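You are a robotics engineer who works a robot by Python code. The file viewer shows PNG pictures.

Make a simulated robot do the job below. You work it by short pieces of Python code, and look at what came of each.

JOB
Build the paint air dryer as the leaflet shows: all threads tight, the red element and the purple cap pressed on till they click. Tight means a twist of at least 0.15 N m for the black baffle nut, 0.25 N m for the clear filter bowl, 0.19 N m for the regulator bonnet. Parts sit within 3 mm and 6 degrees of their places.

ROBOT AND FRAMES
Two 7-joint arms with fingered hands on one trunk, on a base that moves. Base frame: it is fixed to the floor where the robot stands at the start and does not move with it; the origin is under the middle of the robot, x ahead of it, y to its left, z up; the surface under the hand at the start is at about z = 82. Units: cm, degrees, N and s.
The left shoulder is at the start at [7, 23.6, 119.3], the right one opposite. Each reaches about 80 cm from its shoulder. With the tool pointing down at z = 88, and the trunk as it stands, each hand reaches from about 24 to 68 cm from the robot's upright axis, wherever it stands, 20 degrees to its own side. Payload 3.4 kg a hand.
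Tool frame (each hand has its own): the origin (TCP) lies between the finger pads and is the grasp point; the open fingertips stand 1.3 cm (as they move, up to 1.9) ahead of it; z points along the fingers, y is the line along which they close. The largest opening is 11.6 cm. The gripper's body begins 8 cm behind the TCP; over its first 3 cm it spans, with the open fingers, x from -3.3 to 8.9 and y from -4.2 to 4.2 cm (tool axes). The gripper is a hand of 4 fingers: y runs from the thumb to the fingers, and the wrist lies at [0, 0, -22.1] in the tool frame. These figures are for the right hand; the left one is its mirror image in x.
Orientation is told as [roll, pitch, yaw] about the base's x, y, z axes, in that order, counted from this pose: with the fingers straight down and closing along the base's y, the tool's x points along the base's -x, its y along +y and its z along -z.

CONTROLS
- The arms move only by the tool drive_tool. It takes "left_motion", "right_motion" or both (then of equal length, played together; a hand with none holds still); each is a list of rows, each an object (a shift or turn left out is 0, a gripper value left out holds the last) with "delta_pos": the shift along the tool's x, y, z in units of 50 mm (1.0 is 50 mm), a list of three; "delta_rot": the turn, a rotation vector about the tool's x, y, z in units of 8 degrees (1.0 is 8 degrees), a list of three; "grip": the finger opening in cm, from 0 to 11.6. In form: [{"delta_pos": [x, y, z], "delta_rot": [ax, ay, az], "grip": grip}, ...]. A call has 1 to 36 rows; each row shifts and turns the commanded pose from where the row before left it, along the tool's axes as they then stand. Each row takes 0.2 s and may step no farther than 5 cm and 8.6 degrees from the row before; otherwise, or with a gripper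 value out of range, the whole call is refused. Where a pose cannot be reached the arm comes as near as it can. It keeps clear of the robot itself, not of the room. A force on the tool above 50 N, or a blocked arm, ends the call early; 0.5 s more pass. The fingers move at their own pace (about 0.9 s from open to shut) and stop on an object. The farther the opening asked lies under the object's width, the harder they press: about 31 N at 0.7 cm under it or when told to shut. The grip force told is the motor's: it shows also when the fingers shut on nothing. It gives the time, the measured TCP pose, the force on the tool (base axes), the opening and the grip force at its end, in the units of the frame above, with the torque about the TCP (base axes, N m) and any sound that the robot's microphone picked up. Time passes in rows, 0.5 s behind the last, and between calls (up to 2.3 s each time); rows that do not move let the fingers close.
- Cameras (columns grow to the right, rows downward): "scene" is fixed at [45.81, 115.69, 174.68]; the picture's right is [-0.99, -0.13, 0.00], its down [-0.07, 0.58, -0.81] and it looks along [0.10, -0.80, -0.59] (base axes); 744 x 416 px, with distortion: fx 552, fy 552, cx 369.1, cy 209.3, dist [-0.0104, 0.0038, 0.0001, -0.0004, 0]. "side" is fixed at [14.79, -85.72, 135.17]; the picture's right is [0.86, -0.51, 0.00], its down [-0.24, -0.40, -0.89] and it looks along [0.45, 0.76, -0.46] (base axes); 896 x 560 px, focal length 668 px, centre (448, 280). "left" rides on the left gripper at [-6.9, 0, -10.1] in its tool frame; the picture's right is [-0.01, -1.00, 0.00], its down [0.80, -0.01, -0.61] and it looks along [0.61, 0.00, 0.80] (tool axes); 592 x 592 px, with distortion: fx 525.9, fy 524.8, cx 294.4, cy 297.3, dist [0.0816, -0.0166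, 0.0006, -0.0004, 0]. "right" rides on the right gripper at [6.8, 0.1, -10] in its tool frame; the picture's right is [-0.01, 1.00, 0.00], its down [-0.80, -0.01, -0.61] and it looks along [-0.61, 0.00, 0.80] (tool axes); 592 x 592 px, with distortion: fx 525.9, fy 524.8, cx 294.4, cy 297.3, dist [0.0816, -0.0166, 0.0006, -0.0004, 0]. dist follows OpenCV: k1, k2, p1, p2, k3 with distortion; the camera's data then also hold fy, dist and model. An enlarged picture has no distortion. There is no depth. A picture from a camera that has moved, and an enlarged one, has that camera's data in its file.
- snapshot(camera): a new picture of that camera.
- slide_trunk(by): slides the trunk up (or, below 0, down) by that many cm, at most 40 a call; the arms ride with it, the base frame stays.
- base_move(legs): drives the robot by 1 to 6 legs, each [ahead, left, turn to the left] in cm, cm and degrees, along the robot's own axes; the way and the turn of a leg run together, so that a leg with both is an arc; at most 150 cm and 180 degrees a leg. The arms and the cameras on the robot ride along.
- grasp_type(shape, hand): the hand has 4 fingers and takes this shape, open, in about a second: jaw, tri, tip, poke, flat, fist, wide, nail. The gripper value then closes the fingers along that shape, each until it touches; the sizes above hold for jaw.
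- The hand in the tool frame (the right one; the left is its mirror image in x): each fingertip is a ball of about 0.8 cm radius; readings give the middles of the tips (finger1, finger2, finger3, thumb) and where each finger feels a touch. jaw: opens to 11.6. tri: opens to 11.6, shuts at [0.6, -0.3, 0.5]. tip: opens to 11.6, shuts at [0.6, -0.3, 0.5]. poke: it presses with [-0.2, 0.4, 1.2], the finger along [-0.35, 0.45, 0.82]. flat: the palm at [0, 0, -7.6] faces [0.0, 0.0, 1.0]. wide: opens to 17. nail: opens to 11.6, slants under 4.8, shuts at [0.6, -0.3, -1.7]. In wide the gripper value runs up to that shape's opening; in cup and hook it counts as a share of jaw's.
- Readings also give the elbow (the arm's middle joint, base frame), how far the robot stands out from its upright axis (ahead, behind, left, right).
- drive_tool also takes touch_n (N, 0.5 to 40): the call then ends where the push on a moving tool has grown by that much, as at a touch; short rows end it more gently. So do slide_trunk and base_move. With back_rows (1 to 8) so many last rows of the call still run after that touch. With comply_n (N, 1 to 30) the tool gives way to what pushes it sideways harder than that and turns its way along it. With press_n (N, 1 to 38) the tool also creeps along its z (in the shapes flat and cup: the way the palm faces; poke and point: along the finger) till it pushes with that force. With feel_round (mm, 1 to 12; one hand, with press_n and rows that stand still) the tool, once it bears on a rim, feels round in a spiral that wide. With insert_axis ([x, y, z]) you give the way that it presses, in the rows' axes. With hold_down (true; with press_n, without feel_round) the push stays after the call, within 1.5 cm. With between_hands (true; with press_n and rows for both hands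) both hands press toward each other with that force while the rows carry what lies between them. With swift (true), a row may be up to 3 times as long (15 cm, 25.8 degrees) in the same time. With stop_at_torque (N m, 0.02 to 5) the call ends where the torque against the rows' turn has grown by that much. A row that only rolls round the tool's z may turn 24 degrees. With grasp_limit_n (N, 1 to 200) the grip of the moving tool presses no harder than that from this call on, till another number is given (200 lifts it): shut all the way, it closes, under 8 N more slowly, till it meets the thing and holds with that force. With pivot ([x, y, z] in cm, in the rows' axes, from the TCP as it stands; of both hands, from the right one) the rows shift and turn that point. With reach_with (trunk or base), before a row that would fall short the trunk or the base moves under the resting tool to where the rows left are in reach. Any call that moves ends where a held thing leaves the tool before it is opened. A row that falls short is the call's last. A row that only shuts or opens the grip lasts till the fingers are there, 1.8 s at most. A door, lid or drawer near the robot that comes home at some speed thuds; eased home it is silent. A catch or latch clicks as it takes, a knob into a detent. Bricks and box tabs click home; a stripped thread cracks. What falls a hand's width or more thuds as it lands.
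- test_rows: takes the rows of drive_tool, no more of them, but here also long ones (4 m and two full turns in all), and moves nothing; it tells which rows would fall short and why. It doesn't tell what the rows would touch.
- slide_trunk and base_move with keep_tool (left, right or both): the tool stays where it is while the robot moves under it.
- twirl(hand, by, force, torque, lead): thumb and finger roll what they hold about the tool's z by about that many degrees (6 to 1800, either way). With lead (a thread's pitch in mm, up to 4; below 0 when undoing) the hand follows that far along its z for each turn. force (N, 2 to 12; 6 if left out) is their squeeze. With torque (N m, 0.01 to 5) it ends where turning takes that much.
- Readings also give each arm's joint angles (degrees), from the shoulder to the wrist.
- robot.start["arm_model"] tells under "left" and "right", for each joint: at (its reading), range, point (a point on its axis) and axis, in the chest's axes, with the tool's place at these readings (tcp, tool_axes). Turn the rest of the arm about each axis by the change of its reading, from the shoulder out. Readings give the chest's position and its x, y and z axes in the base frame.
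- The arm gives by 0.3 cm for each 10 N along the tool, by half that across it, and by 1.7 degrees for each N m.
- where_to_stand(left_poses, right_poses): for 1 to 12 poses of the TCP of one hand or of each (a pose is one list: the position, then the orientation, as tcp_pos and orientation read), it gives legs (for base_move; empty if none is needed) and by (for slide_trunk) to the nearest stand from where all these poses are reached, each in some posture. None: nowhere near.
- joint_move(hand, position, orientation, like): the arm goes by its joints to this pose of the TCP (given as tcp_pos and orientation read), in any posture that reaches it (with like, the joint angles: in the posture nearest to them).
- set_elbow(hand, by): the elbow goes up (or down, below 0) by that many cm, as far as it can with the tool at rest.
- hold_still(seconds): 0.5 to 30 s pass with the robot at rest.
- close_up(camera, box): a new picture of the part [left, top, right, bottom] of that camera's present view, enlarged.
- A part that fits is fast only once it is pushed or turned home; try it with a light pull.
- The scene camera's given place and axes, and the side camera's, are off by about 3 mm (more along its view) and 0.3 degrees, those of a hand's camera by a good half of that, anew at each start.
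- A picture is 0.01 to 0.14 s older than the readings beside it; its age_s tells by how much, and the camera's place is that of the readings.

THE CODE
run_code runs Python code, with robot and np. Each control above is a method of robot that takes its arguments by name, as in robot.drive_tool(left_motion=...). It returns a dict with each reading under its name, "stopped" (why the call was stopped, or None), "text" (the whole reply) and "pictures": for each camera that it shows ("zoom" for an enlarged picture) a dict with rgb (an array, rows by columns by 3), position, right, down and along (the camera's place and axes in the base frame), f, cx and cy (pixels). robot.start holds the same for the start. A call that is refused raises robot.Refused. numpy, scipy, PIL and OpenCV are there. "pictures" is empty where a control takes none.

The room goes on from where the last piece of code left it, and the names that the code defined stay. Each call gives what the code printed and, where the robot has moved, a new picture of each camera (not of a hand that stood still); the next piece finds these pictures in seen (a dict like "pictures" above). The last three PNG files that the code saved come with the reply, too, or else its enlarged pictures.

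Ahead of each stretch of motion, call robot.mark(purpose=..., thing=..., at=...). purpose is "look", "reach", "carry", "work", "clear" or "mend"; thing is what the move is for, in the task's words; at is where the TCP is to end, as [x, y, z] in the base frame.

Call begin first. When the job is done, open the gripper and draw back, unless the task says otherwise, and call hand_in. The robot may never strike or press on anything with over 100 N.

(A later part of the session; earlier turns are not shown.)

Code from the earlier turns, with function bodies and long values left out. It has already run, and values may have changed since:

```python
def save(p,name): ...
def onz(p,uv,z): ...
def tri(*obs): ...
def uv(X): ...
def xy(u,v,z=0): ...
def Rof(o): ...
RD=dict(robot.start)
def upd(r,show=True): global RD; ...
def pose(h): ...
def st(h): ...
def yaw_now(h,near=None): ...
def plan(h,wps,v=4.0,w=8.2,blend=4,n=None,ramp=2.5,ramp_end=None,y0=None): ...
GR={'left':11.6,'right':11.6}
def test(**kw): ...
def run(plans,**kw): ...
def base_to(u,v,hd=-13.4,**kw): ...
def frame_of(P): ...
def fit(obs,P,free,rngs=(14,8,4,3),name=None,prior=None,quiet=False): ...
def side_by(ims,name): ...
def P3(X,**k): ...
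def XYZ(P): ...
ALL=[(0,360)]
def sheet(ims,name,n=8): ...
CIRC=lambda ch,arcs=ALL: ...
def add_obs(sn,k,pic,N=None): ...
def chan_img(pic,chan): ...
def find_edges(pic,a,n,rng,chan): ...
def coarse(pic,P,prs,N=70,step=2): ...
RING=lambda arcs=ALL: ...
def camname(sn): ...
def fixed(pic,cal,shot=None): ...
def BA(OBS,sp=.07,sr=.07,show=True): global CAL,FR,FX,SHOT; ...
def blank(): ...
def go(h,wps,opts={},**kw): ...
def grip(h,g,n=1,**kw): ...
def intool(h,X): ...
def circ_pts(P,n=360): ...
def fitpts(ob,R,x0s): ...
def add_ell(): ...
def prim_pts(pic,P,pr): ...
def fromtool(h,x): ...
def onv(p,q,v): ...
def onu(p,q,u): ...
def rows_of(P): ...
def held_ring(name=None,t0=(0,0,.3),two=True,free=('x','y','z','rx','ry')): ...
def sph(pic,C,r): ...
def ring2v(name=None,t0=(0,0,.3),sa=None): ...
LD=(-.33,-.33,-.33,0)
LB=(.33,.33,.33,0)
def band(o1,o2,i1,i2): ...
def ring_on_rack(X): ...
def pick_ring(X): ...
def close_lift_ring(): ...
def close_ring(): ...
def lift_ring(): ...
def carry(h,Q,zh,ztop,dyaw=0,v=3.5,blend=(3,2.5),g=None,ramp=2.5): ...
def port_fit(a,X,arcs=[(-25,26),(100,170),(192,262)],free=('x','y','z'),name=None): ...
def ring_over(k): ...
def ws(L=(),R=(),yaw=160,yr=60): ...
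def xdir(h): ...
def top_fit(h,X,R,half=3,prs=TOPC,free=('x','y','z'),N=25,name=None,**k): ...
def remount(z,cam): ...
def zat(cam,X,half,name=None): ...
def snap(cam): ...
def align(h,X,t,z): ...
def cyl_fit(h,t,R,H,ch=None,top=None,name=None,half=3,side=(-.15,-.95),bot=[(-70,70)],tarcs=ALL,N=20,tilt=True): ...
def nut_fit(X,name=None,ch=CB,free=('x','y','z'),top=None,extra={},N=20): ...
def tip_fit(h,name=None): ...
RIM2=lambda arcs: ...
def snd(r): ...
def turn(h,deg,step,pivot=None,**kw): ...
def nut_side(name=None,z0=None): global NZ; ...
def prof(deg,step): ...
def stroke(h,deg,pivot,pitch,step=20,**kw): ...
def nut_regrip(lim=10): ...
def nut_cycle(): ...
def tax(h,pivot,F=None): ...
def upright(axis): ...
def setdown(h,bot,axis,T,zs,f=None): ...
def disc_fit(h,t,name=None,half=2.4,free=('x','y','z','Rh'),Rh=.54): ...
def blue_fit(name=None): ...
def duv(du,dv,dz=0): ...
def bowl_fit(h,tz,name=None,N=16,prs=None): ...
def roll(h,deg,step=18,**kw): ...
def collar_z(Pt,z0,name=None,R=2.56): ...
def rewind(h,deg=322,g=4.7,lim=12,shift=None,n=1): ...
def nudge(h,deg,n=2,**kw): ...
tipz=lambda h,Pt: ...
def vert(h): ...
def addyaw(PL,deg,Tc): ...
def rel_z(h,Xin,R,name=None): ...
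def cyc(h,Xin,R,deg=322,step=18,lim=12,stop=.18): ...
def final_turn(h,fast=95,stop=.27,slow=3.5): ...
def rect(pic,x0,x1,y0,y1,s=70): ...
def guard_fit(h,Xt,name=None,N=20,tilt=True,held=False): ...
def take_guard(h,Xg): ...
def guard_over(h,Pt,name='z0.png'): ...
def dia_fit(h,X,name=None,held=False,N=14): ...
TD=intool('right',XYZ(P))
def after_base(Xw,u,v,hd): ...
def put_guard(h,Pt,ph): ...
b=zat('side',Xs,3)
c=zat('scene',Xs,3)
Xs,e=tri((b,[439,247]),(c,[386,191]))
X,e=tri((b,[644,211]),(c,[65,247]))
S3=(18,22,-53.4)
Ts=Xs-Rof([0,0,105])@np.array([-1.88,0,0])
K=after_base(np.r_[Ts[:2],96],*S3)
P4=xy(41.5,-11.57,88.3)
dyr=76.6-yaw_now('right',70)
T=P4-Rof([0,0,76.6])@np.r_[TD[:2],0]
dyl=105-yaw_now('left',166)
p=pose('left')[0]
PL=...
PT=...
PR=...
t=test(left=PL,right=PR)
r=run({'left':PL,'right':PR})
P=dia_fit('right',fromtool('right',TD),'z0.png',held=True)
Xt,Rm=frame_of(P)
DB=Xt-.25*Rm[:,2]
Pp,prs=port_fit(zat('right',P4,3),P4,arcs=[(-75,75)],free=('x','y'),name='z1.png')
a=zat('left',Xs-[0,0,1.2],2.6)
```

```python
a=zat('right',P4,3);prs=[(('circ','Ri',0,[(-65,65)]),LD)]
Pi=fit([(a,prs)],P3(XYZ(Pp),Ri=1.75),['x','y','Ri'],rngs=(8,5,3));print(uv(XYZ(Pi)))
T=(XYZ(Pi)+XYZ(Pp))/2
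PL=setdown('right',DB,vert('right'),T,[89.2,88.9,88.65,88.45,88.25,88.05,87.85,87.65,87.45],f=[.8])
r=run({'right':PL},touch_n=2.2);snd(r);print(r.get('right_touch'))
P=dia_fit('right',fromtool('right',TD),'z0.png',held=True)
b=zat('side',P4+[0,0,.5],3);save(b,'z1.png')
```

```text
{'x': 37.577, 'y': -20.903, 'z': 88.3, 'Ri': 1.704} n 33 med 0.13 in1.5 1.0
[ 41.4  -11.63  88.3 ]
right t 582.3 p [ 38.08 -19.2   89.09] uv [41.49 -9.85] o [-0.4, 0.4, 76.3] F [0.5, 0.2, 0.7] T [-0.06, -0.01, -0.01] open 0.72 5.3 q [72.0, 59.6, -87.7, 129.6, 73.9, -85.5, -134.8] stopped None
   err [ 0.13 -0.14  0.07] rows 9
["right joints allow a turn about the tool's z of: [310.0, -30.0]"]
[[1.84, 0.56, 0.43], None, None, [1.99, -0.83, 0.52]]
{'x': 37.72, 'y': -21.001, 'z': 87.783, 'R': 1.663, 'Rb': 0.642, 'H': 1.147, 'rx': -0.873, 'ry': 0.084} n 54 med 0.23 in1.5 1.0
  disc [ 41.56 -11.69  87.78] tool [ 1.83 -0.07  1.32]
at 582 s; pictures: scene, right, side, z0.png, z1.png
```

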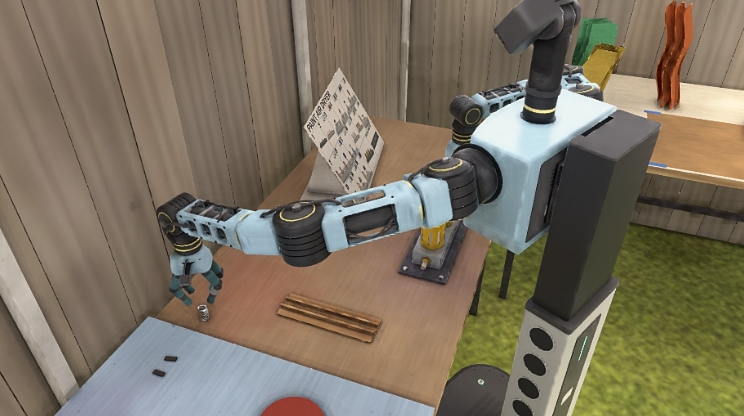

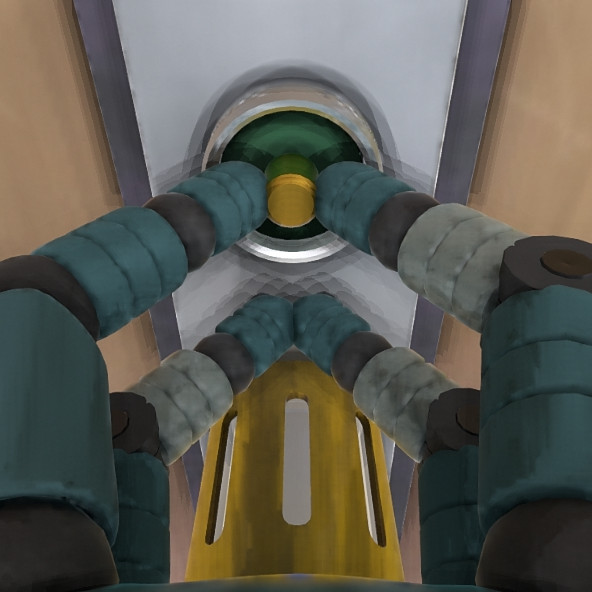

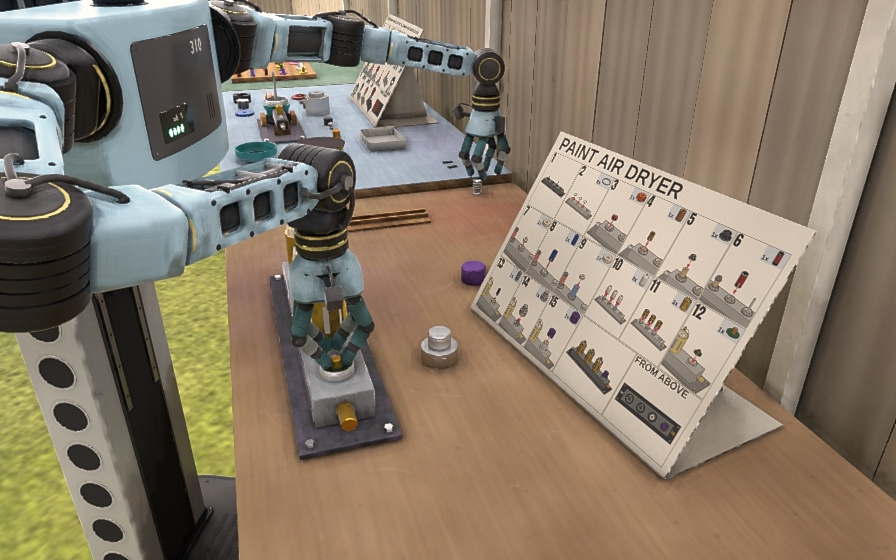

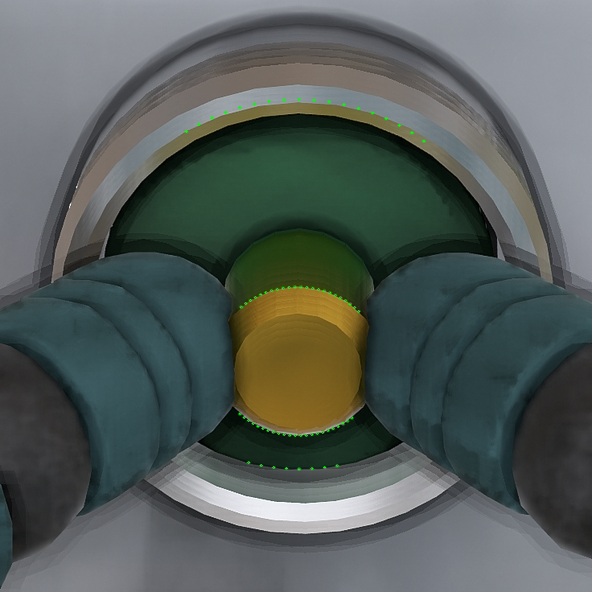

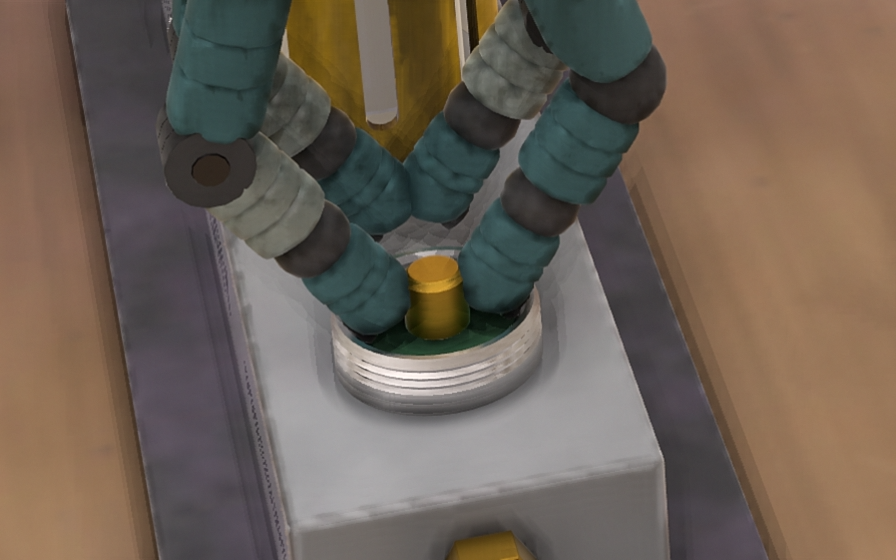

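```python
robot.mark(purpose='clear',thing='green diaphragm',at=[float(x) for x in pose('right')[0]+[0,0,3]])
r=upd(robot.drive_tool(right_motion=[dict(delta_pos=[0,0,-d/5],grip=g) for d,g in ((.15,1.55),(.12,1.55),(.15,1.55),(.4,1.7),(.8,2.0),(.8,2.4),(.4,2.4))]));GR['right']=2.4;st('right');snd(r);print(r.get('right_touch'))
b=zat('side',P4+[0,0,.5],3);a=zat('right',P4,3);side_by([a['rgb'],b['rgb']],'z1.png')
```

```text
right t 584.2 p [ 38.   -18.94  91.95] uv [41.35 -9.62] o [-0.4, 0.3, 76.5] F [0.4, -0.4, -0.1] T [-0.03, -0.02, 0.0] open 2.49 0.0 q [74.5, 60.1, -84.9, 131.1, 78.1, -88.6, -134.5] stopped None
["right joints allow a turn about the tool's z of: [310.0, -30.0]"]
None
at 584 s; pictures: scene, right, side, z1.png
```

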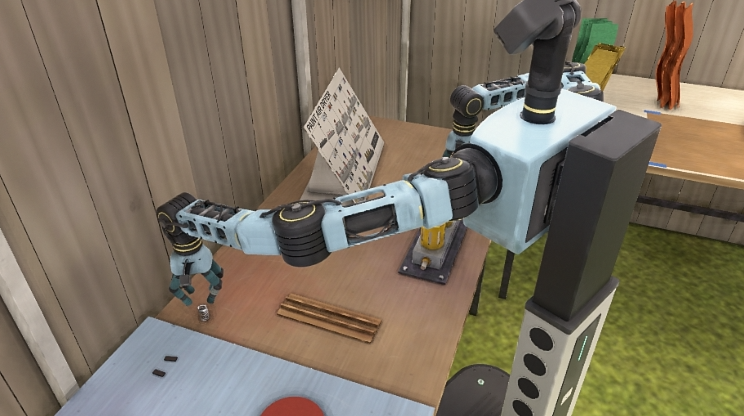

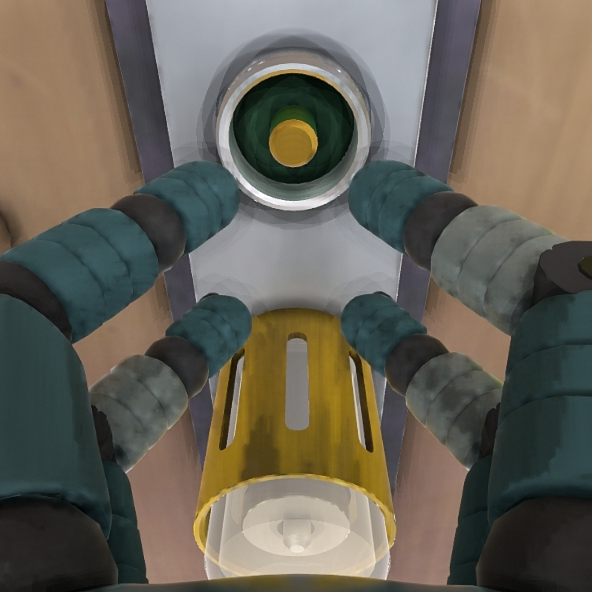

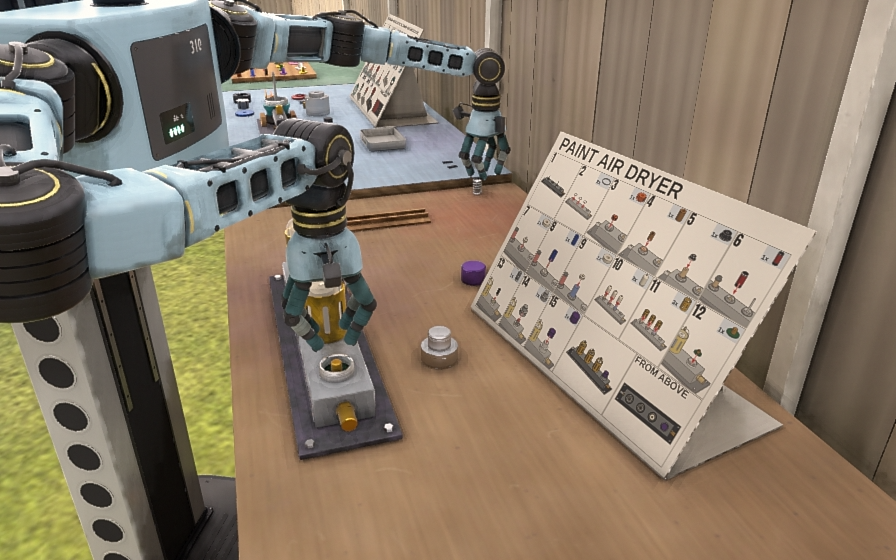

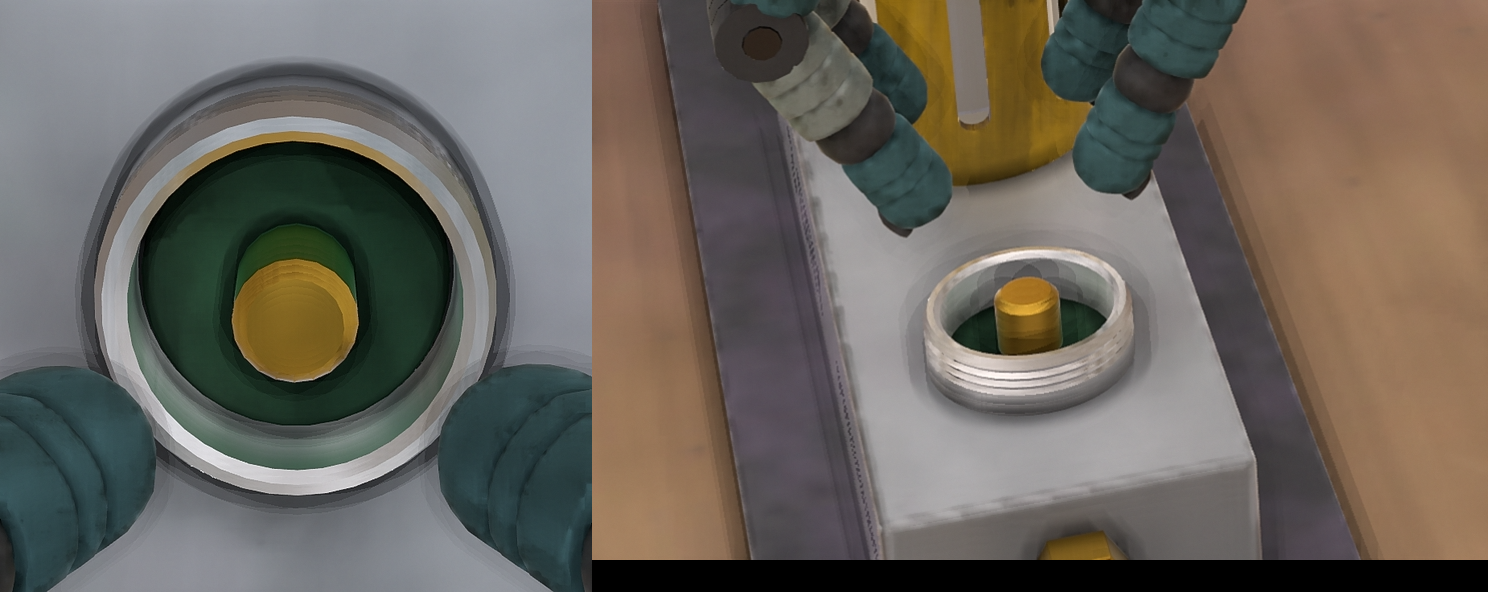

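```python
print('boss top',uv(onv(b,[436,290],-11.57)));BOSS=onz(a,[295,323],88.5);print(uv(BOSS))
def spr_fit(Xt,name=None,N=16,held=False,free=('x','y')):
    a=zat('left',np.array(Xt)-[0,0,1.2],2.6)
    pa=[(('circ','R',0,[(140,220)] if held else [(90,270)]),None),(('circ','Ri',0,[(-60,60)]),LD)]
    P=P3(Xt,R=.99,Ri=.72,H=3.37,rx=0,ry=0);P=coarse(a,P,pa,N=N);P=fit([(a,pa)],P,list(free),rngs=(8,5,3),name=name)
    print('  spring top',uv(XYZ(P)),'tool',intool('left',XYZ(P)));return P,a
a=zat('left',Xs-[0,0,1.2],2.6);X1=onz(a,[287,322],85.45);print(uv(X1),np.linalg.norm(onz(a,[164,322],85.4)-onz(a,[411,322],85.4))/2,np.linalg.norm(onz(a,[195,322],85.4)-onz(a,[379,322],85.4))/2)
Ts=align('left',X1,(-1.88,0),85.1)
KR=after_base(xy(45,-30,100),*S3);print(uv(KR))
p=pose('right')[0]
PR=plan('right',[(p+duv(0,-2,5),0),(KR,5,5.0)],v=3.5,blend=3)
PL=plan('left',[(Ts+[0,0,1.6],0,2.8),(Ts,0)],blend=.5,n=len(PR)-1)
t=test(left=PL,right=PR);print(t,len(PL));assert t.startswith('every')
robot.mark(purpose='reach',thing='spring',at=[float(x) for x in Ts])
r=run({'left':PL,'right':PR});snd(r)
a=zat('left',X1-[0,0,1.2],2.6);b=zat('side',X1-[0,0,1.2],3);side_by([a['rgb'],b['rgb']],'z0.png');print(RD['left_fingertips'])
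```

```text
boss top [ 41.59 -11.57  88.59]
[ 41.4  -11.44  88.5 ]
[83.53 55.4  85.45] 0.9813869127291016 0.731075272836283
[ 55.88 -21.64 100.  ]
every row is in reach
left fingertips at the last pose, as now bent (base frame): [[91.8, 33.9, 84.7], [92.7, 30.2, 84.7], [97.3, 31.4, 84.8], [96.4, 35.1, 84.7]]
right fingertips at the last pose, as now bent (base frame): [[47.1, -35.7, 99.5], [47.6, -31.9, 99.4], [51.6, -32.5, 99.4], [51.0, -36.3, 99.5]] 10
left t 586.5 p [94.46 32.69 85.29] uv [84.31 53.69] o [0.1, 0.2, 105.0] F [0.6, -0.5, 0.8] T [-0.04, -0.01, 0.02] open 2.89 0.0 q [69.6, 68.4, -83.8, 55.7, 91.3, -75.0, -139.5] stopped None
   err [-0.12 -0.03  0.19] rows 9
right t 586.5 p [ 49.39 -34.07  99.97] uv [ 55.94 -21.7 ] o [0.5, -0.4, 81.6] F [1.2, 0.4, 0.5] T [0.04, -0.01, -0.01] open 4.97 0.1 q [87.0, 42.7, -80.7, 83.2, 87.3, -97.2, -170.3] stopped None
   err [ 0.05 -0.07 -0.03] rows 9
["left joints allow a turn about the tool's z of: [30.0, -310.0]", "right joints allow a turn about the tool's z of: [340.0, 0.0]"]
[[-1.86, 2.25, 0.53], [1.93, 2.18, 0.52], [1.98, -2.19, 0.36], [-1.91, -2.25, 0.43]]
at 586 s; pictures: scene, right, left, side, z0.png
```

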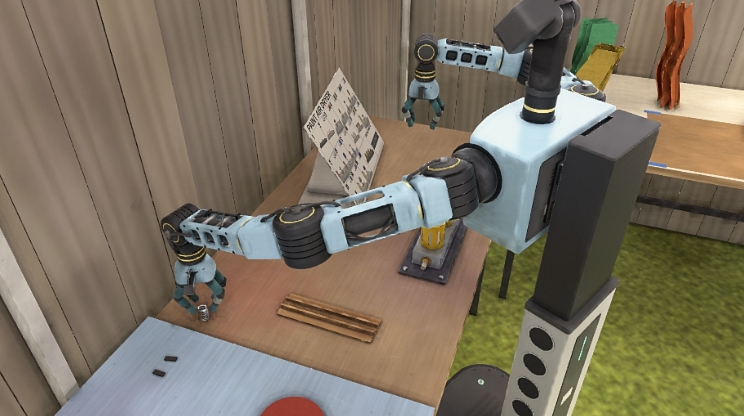

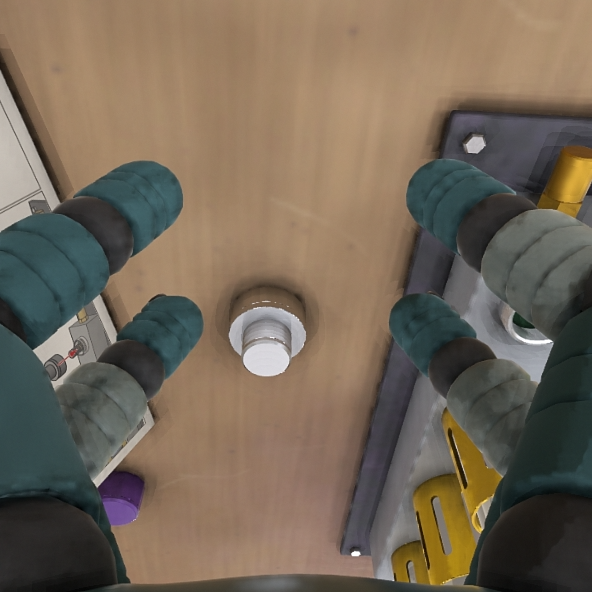

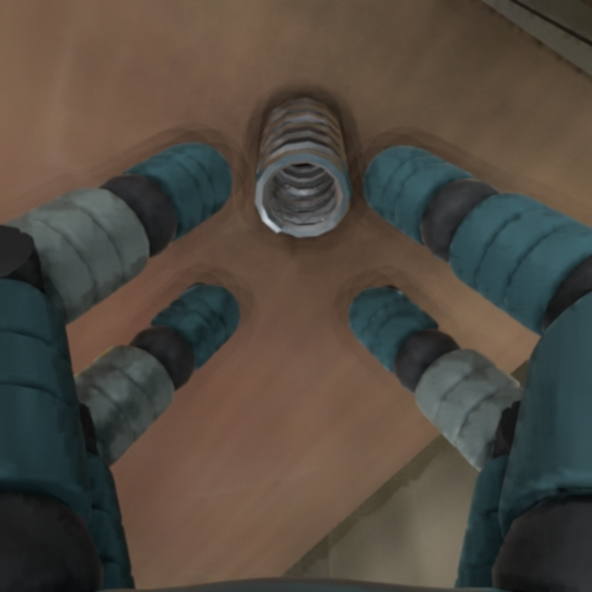

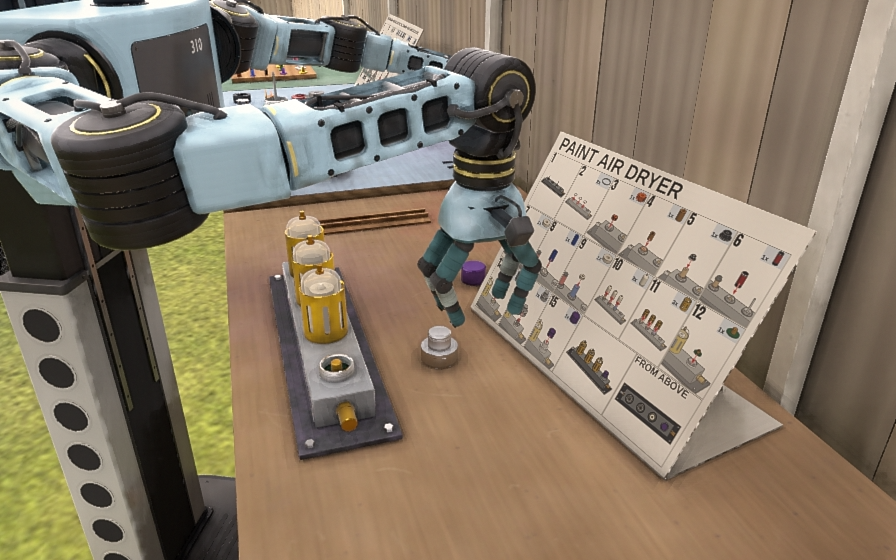

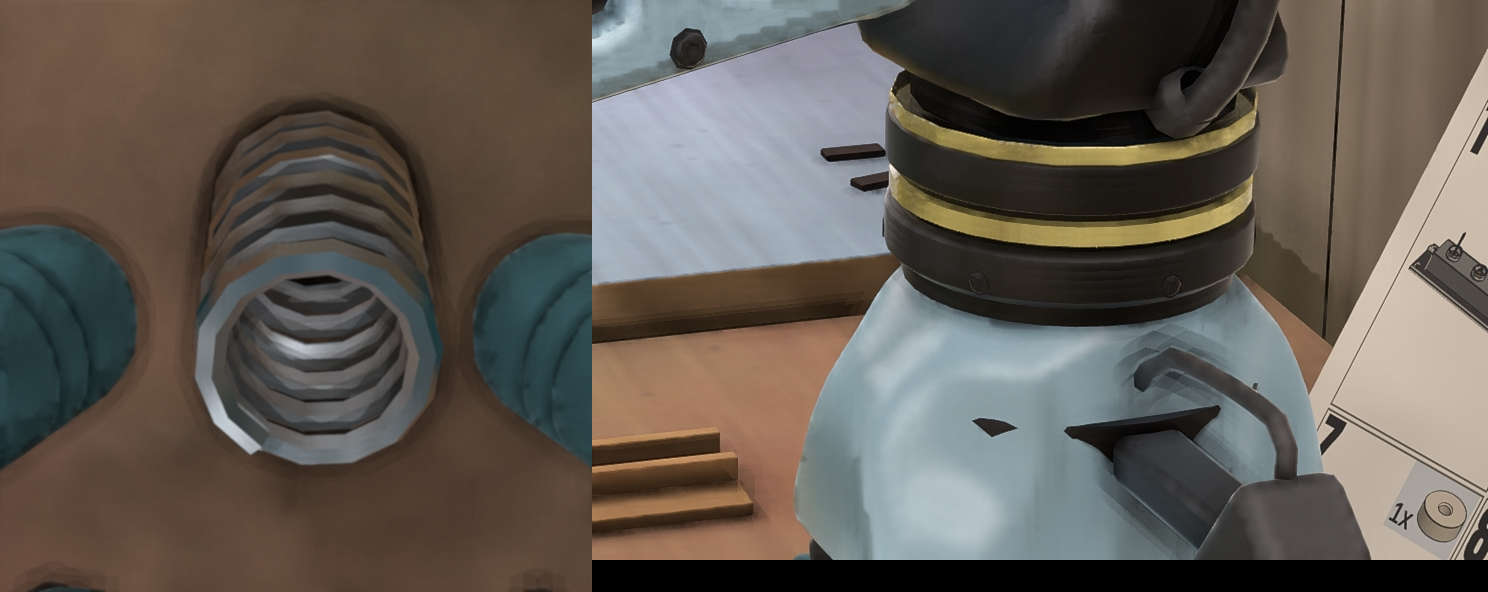

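```python
X2=onz(a,[318,361],85.45);t=intool('left',X2);print(t)
SPA=[(('circ','R',0,[(135,225)]),None),(('circ','Ri',0,[(-55,55)]),None),(('circ','R',lambda P:-P['H'],[(-50,50)]),LB)]
P=fit([(a,SPA)],P3(X2,R=.99,Ri=.73,H=3.37,rx=0,ry=0),['x','y','R','Ri','H'],rngs=(7,4,3),name='z0.png');SREF=dict(P);t=intool('left',XYZ(P));print(t)
r=upd(robot.drive_tool(left_motion=[dict(delta_pos=[float((t[0]+1.88)/5),float(t[1]/5),.25/5],grip=2.4),dict(delta_pos=[0,0,0],grip=0)]+[dict(delta_pos=[0,0,0])]*3,grasp_limit_n=5));GR['left']=0
st('left');print(RD['left_fingertips'],r.get('left_touch'))
def spring_fit(t,name=None):
    Xt=fromtool('left',t);a=zat('left',Xt-[0,0,1.2],2.6)
    P={**SREF,'x':Xt[0],'y':Xt[1],'z':Xt[2]};P=coarse(a,P,SPA[:2],N=16);P=fit([(a,SPA[:2])],P,['x','y'],rngs=(6,4,3),quiet=True)
    P=fit([(a,SPA)],P,['x','y','rx','ry'],rngs=(10,6,3),name=name);Xt,Rm=frame_of(P);bot=Xt-P['H']*Rm[:,2]
    print('  top',uv(Xt),'bot',uv(bot),'tool',intool('left',Xt),intool('left',bot));return P,bot,Rm[:,2]
P,bot,ax=spring_fit([-1.88,0,pose('left')[0][2]-85.45],'z1.png');TS=intool('left',XYZ(P))
```

```text
[-1.84 -0.1  -0.17]
{'x': 94.069, 'y': 34.507, 'z': 85.45, 'R': 0.993, 'Ri': 0.707, 'H': 3.114, 'rx': 0.0, 'ry': 0.0} n 70 med 0.68 in1.5 0.86
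[-1.86 -0.09 -0.17]
left t 588.5 p [94.67 32.7  85.09] uv [84.51 53.75] o [0.1, 0.2, 105.0] F [0.4, -0.7, -0.1] T [-0.02, 0.01, 0.01] open 1.3 5.1 q [69.4, 67.8, -83.8, 54.6, 91.5, -74.9, -140.0] stopped None
[[-1.9, 1.39, 0.39], [1.84, 0.46, 0.35], [1.87, -0.76, 0.44], [-1.9, -1.71, 0.48]] [[-1.88, 0.75, 0.39], None, None, [-1.96, -1.08, 0.43]]
{'x': 94.353, 'y': 34.514, 'z': 85.443, 'R': 0.993, 'Ri': 0.707, 'H': 3.114, 'rx': 0.266, 'ry': 1.017} n 64 med 0.69 in1.5 0.88
  top [83.79 55.44 85.44] bot [83.73 55.44 82.33] tool [-1.83 -0.16 -0.36] [-1.87 -0.12  2.75]
at 588 s; pictures: scene, left, side, z0.png, z1.png
```

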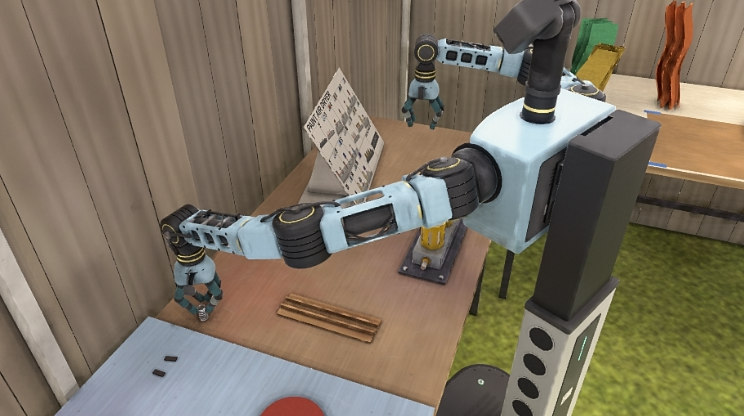

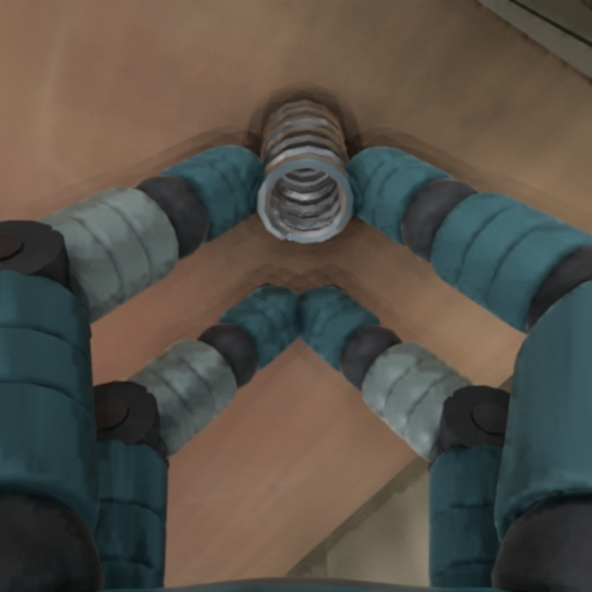

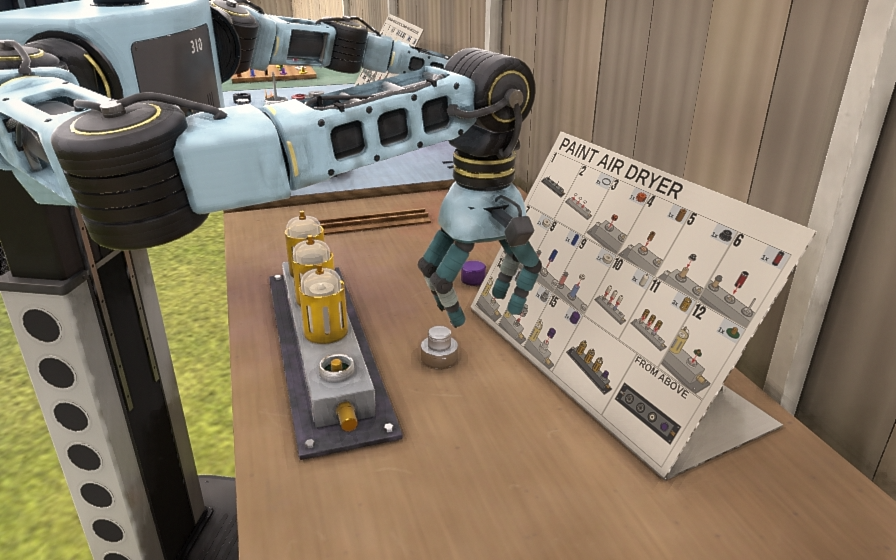

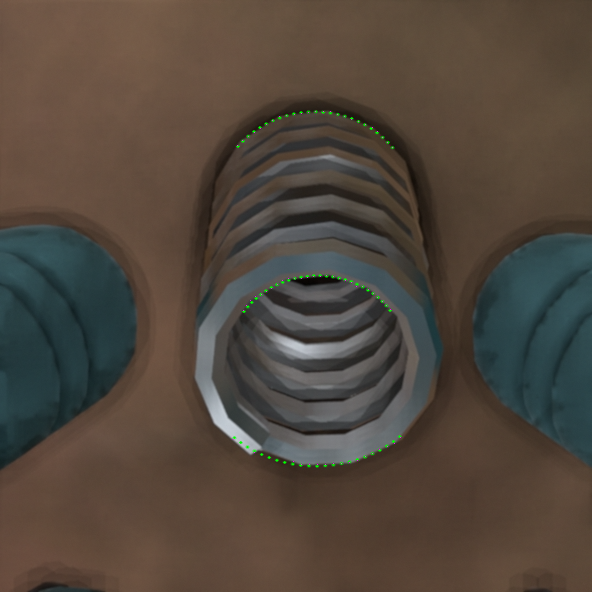

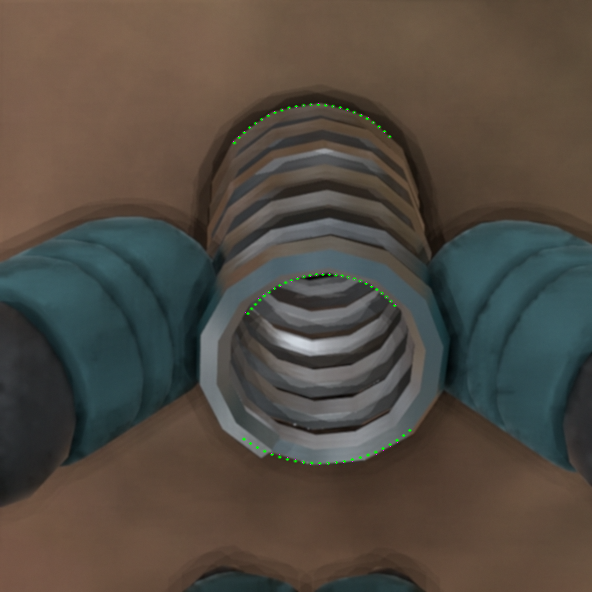

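```python
Xb=xy(56.5,-5.5,85);BON_a=zat('right',Xb,3.6);BON_b=zat('side',Xb,3.6)
Th=P4-Rof([0,0,76.6])@np.r_[TS[:2],0];Th[2]=98.5
K=after_base(Th,*S3);print(uv(K));dyl=76.6+(RD['robot x, y, heading'][2]-S3[2])-yaw_now('left',105);p=pose('left')[0]
robot.mark(purpose='carry',thing='spring',at=[Th[0],Th[1],90.4])
PL=plan('left',[([p[0],p[1],97],0),(xy(62,24,100),dyl*.6),(K,dyl)],v=4.2,blend=[6,8],ramp=4)
t=test(left=PL);print(t,len(PL));assert t.startswith('every')
r=run({'left':PL});snd(r);assert r.get('left_touch')
r=base_to(*S3);st('left');st('right');snd(r)
P,bot,ax=spring_fit(TS,'z1.png')
```

```text
[48.13 -6.52 98.5 ]
every row is in reach
left fingertips at the last pose, as now bent (base frame): [[43.8, -15.7, 97.9], [44.8, -19.5, 97.8], [46.0, -19.5, 97.8], [46.9, -15.7, 97.8]] 25
left t 594.6 p [ 45.05 -17.57  98.34] uv [47.9  -6.65] o [-0.2, -0.2, 91.3] F [-0.6, -0.5, 0.3] T [0.01, 0.02, 0.02] open 1.28 5.0 q [89.1, -7.3, -86.2, 76.3, 88.1, -93.8, -56.3] stopped None
   err [-0.25 -0.08 -0.16] rows 24
["left joints allow a turn about the tool's z of: [110.0, -230.0]"]
base [23.17, 17.26, -54.0] [18.54 22.16] None
left t 596.3 p [ 36.67 -22.52  98.38] uv [ 40.89 -13.41] o [0.1, -0.2, 76.2] F [0.2, -0.3, 0.8] T [-0.01, 0.01, -0.01] open 1.28 4.8 q [89.0, -7.1, -86.0, 76.5, 88.2, -93.7, -56.3] stopped None
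right t 596.3 p [ 36.24 -39.91  99.86] uv [ 44.5  -30.42] o [0.3, -0.4, 66.4] F [0.2, -0.6, 0.2] T [0.0, 0.02, -0.02] open 4.98 0.1 q [87.4, 42.7, -80.5, 83.4, 87.4, -97.6, -170.1] stopped None
[]
{'x': 37.275, 'y': -20.816, 'z': 98.746, 'R': 0.993, 'Ri': 0.707, 'H': 3.114, 'rx': 0.993, 'ry': -2.554} n 58 med 0.64 in1.5 0.83
  top [ 41.08 -11.61  98.75] bot [ 41.21 -11.53  95.64] tool [-1.8  -0.18 -0.36] [-1.87 -0.31  2.75]
at 596 s; pictures: scene, right, left, side, z1.png
```

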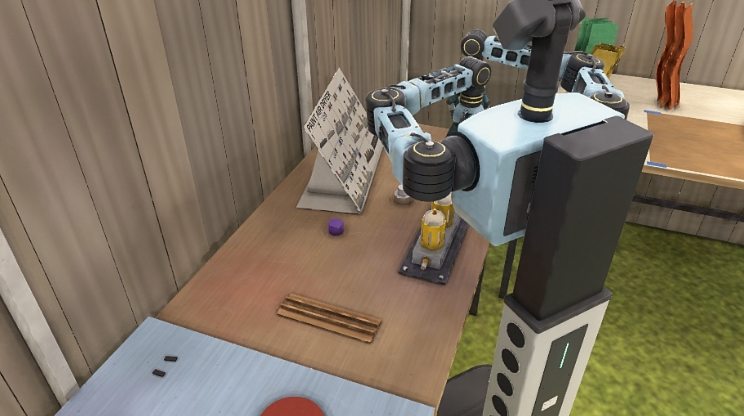

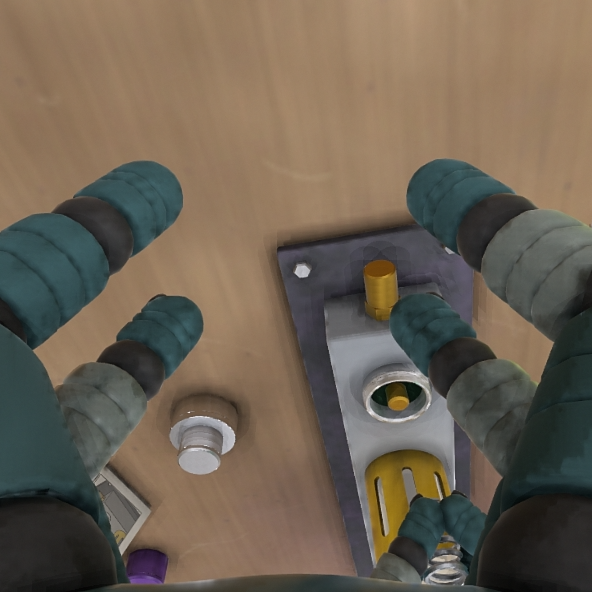

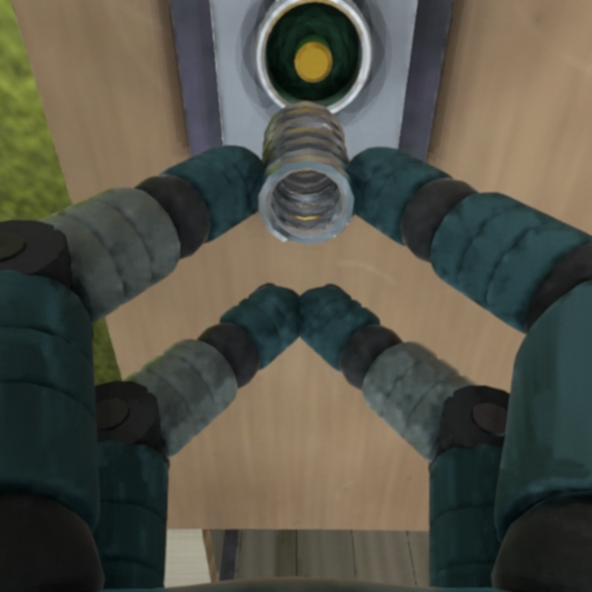

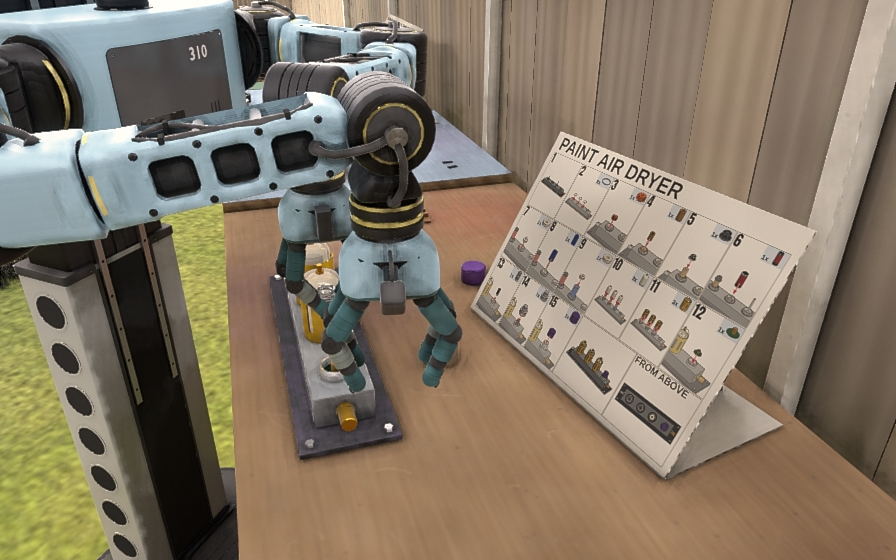

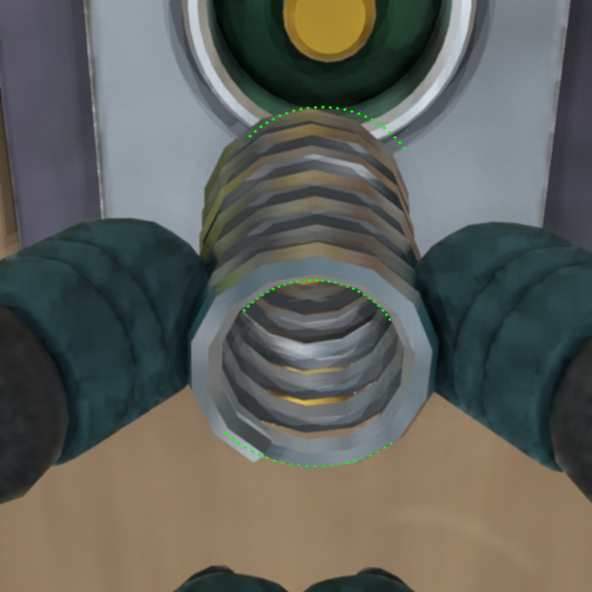

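```python
SB=np.array([-1.87,-.15,3.0])
a=zat('left',np.r_[P4[:2],88.45],1.6);prs=[(('circ','R',0,ALL),(1,0,0,0))]
Pb=fit([(a,prs)],coarse(a,P3(np.r_[P4[:2],88.45],R=.64),prs,N=80),['x','y'],rngs=(8,5,3));T=XYZ(Pb);print(uv(T))
bot=fromtool('left',SB)
r=run({'left':setdown('left',bot,vert('left'),T,[95.0,94.2,93.1,92.0,91.0,90.1,89.5,89.2,89.1])},touch_n=2.5);snd(r)
bot=fromtool('left',SB);print('spring foot',uv(bot))
a=zat('left',T+[0,0,1],2.4);d=zat('right',T+[0,0,1.5],2.8);b=zat('side',T+[0,0,1.5],3)
side_by([a['rgb'],d['rgb']],'z0.png');save(b,'z1.png')
```

```text
{'x': 37.672, 'y': -20.722, 'z': 88.45, 'R': 0.64} n 61 med 0.74 in1.5 0.69
[ 41.45 -11.43  88.45]
left t 599.4 p [ 37.03 -22.76  92.19] uv [ 41.3  -13.56] o [0.0, 0.0, 76.2] F [0.4, 0.1, -0.3] T [0.02, -0.02, 0.0] open 1.28 4.5 q [82.9, -6.2, -90.8, 76.5, 83.0, -88.1, -56.9] stopped None
   err [-0.05 -0.26  0.09] rows 9
["left joints allow a turn about the tool's z of: [110.0, -230.0]"]
spring foot [ 41.46 -11.69  89.19]
at 599 s; pictures: scene, left, side, z0.png, z1.png
```

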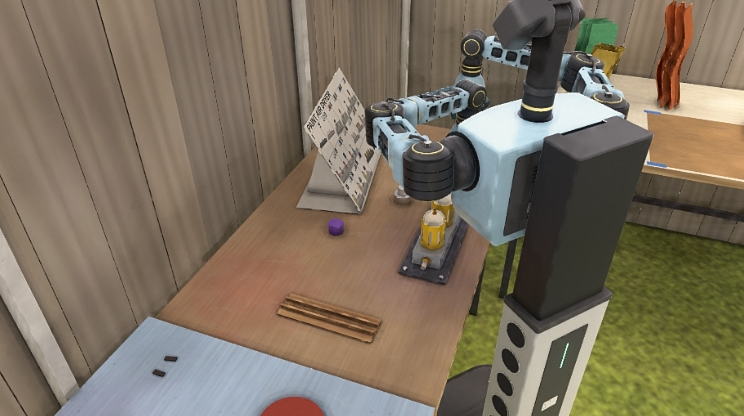

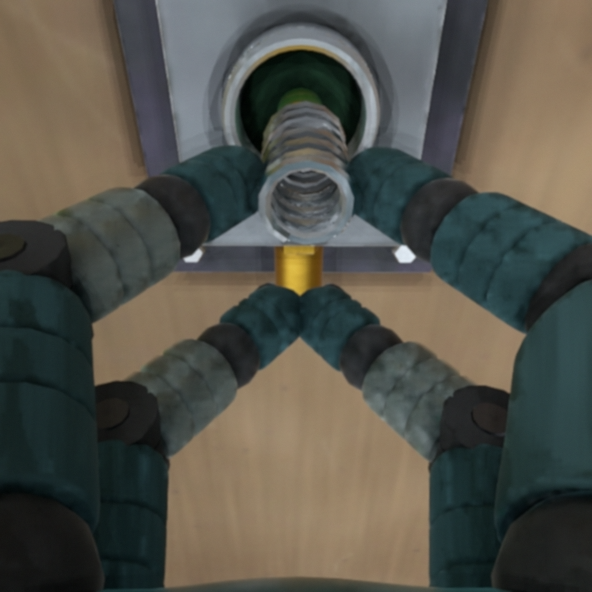

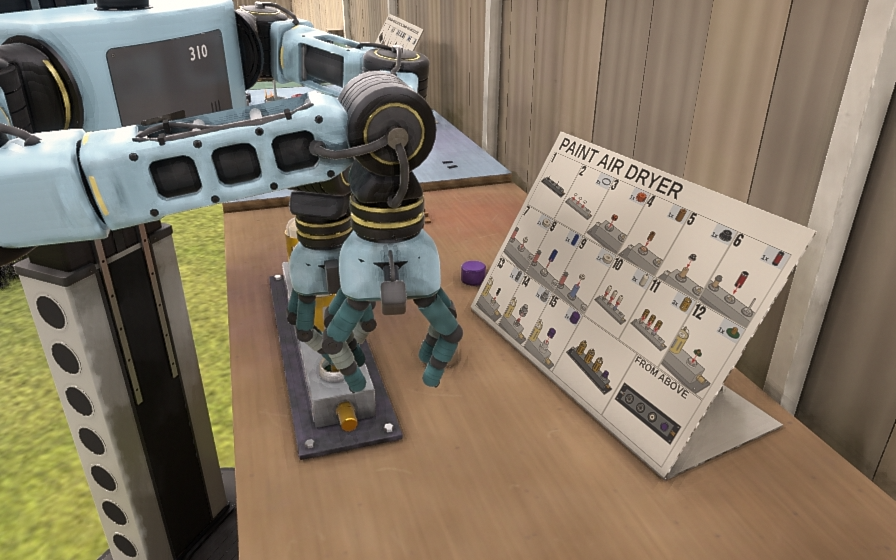

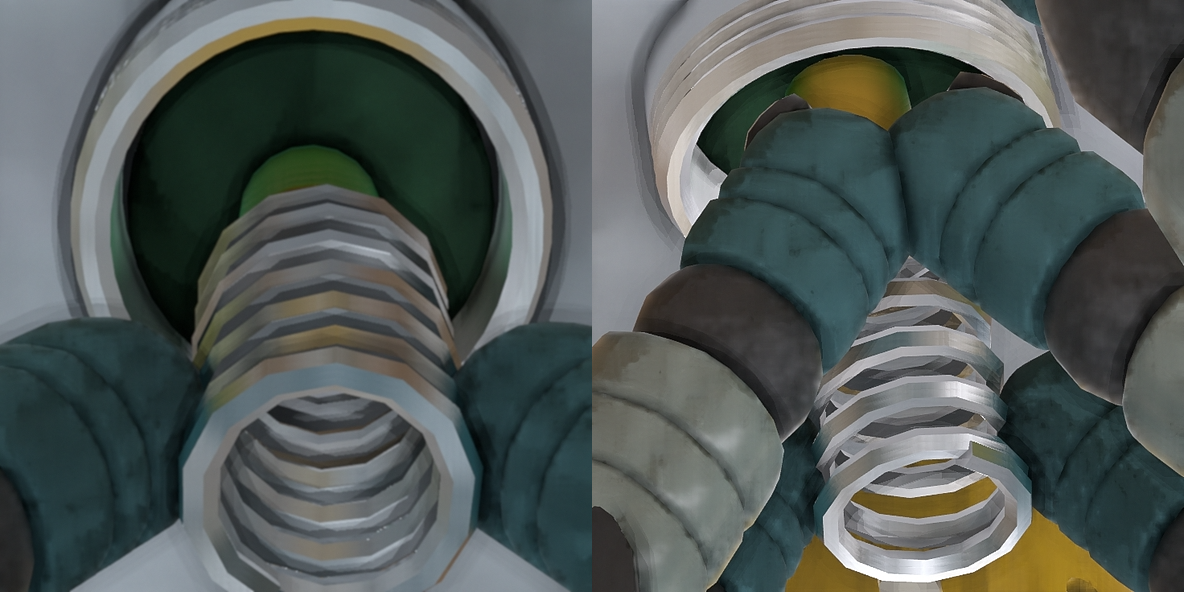

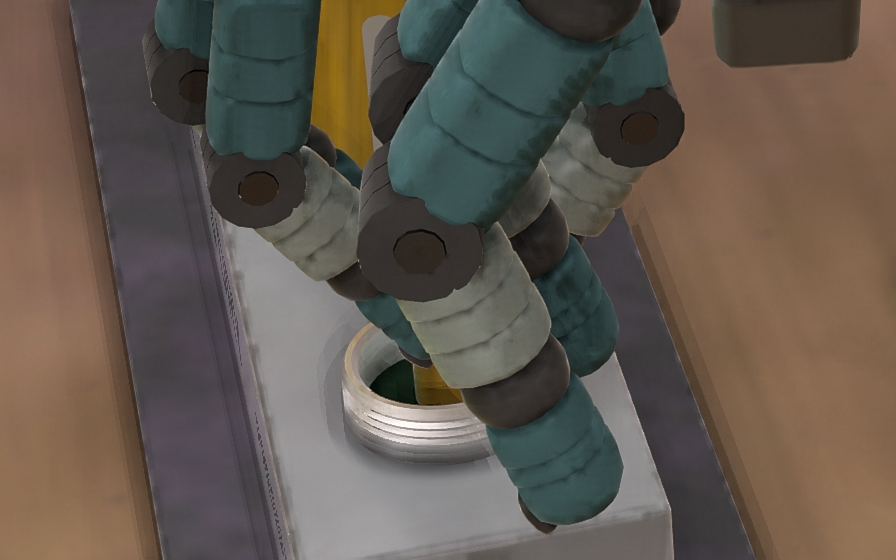

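```python
prs=[(('circ','R',0,[(-60,60)]),(0,1,0,0))]
Pb=fit([(a,prs)],coarse(a,P3(np.r_[T[:2],87.36],R=.64),prs,N=30),['x','y'],rngs=(8,5,3),name='z0.png');print('boss',uv(XYZ(Pb)))
Pi=fit([(a,[(('circ','R',0,[(-80,80)]),LD)])],P3(np.r_[XYZ(Pb)[:2],88.22],R=1.70),['x','y'],rngs=(14,8,4,3));print('well',uv(XYZ(Pi)))
e_=onz(a,[321,186],bot[2]+.2);print('spring near edge',uv(e_),'centre',uv(e_+duv(0,-.99)),'top',uv(onz(a,[329,487],fromtool('left',TS)[2])))
```

```text
{'x': 37.561, 'y': -20.92, 'z': 87.36, 'R': 0.64} n 30 med 0.19 in1.5 1.0
boss [ 41.39 -11.65  87.36]
{'x': 37.577, 'y': -20.849, 'z': 88.22, 'R': 1.7} n 37 med 0.53 in1.5 0.81
well [ 41.39 -11.57  88.22]
spring near edge [ 41.44 -10.74  89.39] centre [ 41.44 -11.73  89.39] top [ 41.47 -11.72  92.55]
at 599 s; pictures: z0.png
```

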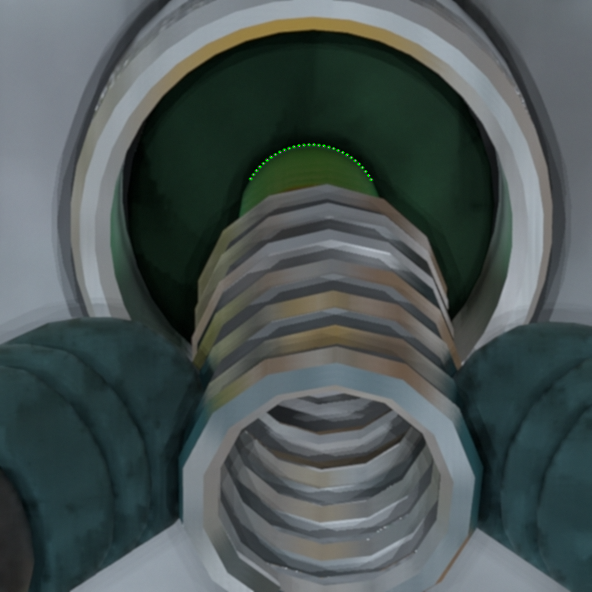

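```python
import inspect
print(st('left')); print(st('right'))
print(TS,SB)
```

```text
left t 599.4 p [ 37.03 -22.76  92.19] uv [ 41.3  -13.56] o [0.0, 0.0, 76.2] F [0.4, 0.1, -0.3] T [0.02, -0.02, 0.0] open 1.28 4.5 q [82.9, -6.2, -90.8, 76.5, 83.0, -88.1, -56.9] stopped None
None
right t 599.4 p [ 36.28 -39.9   99.85] uv [ 44.54 -30.41] o [0.3, -0.4, 66.5] F [0.4, -0.4, -0.5] T [0.0, -0.01, -0.01] open 4.98 0.1 q [87.4, 42.7, -80.5, 83.4, 87.4, -97.7, -170.1] stopped None
None
[-1.83 -0.16 -0.36] [-1.87 -0.15  3.  ]
at 599 s; pictures: none, as the robot has not moved
```

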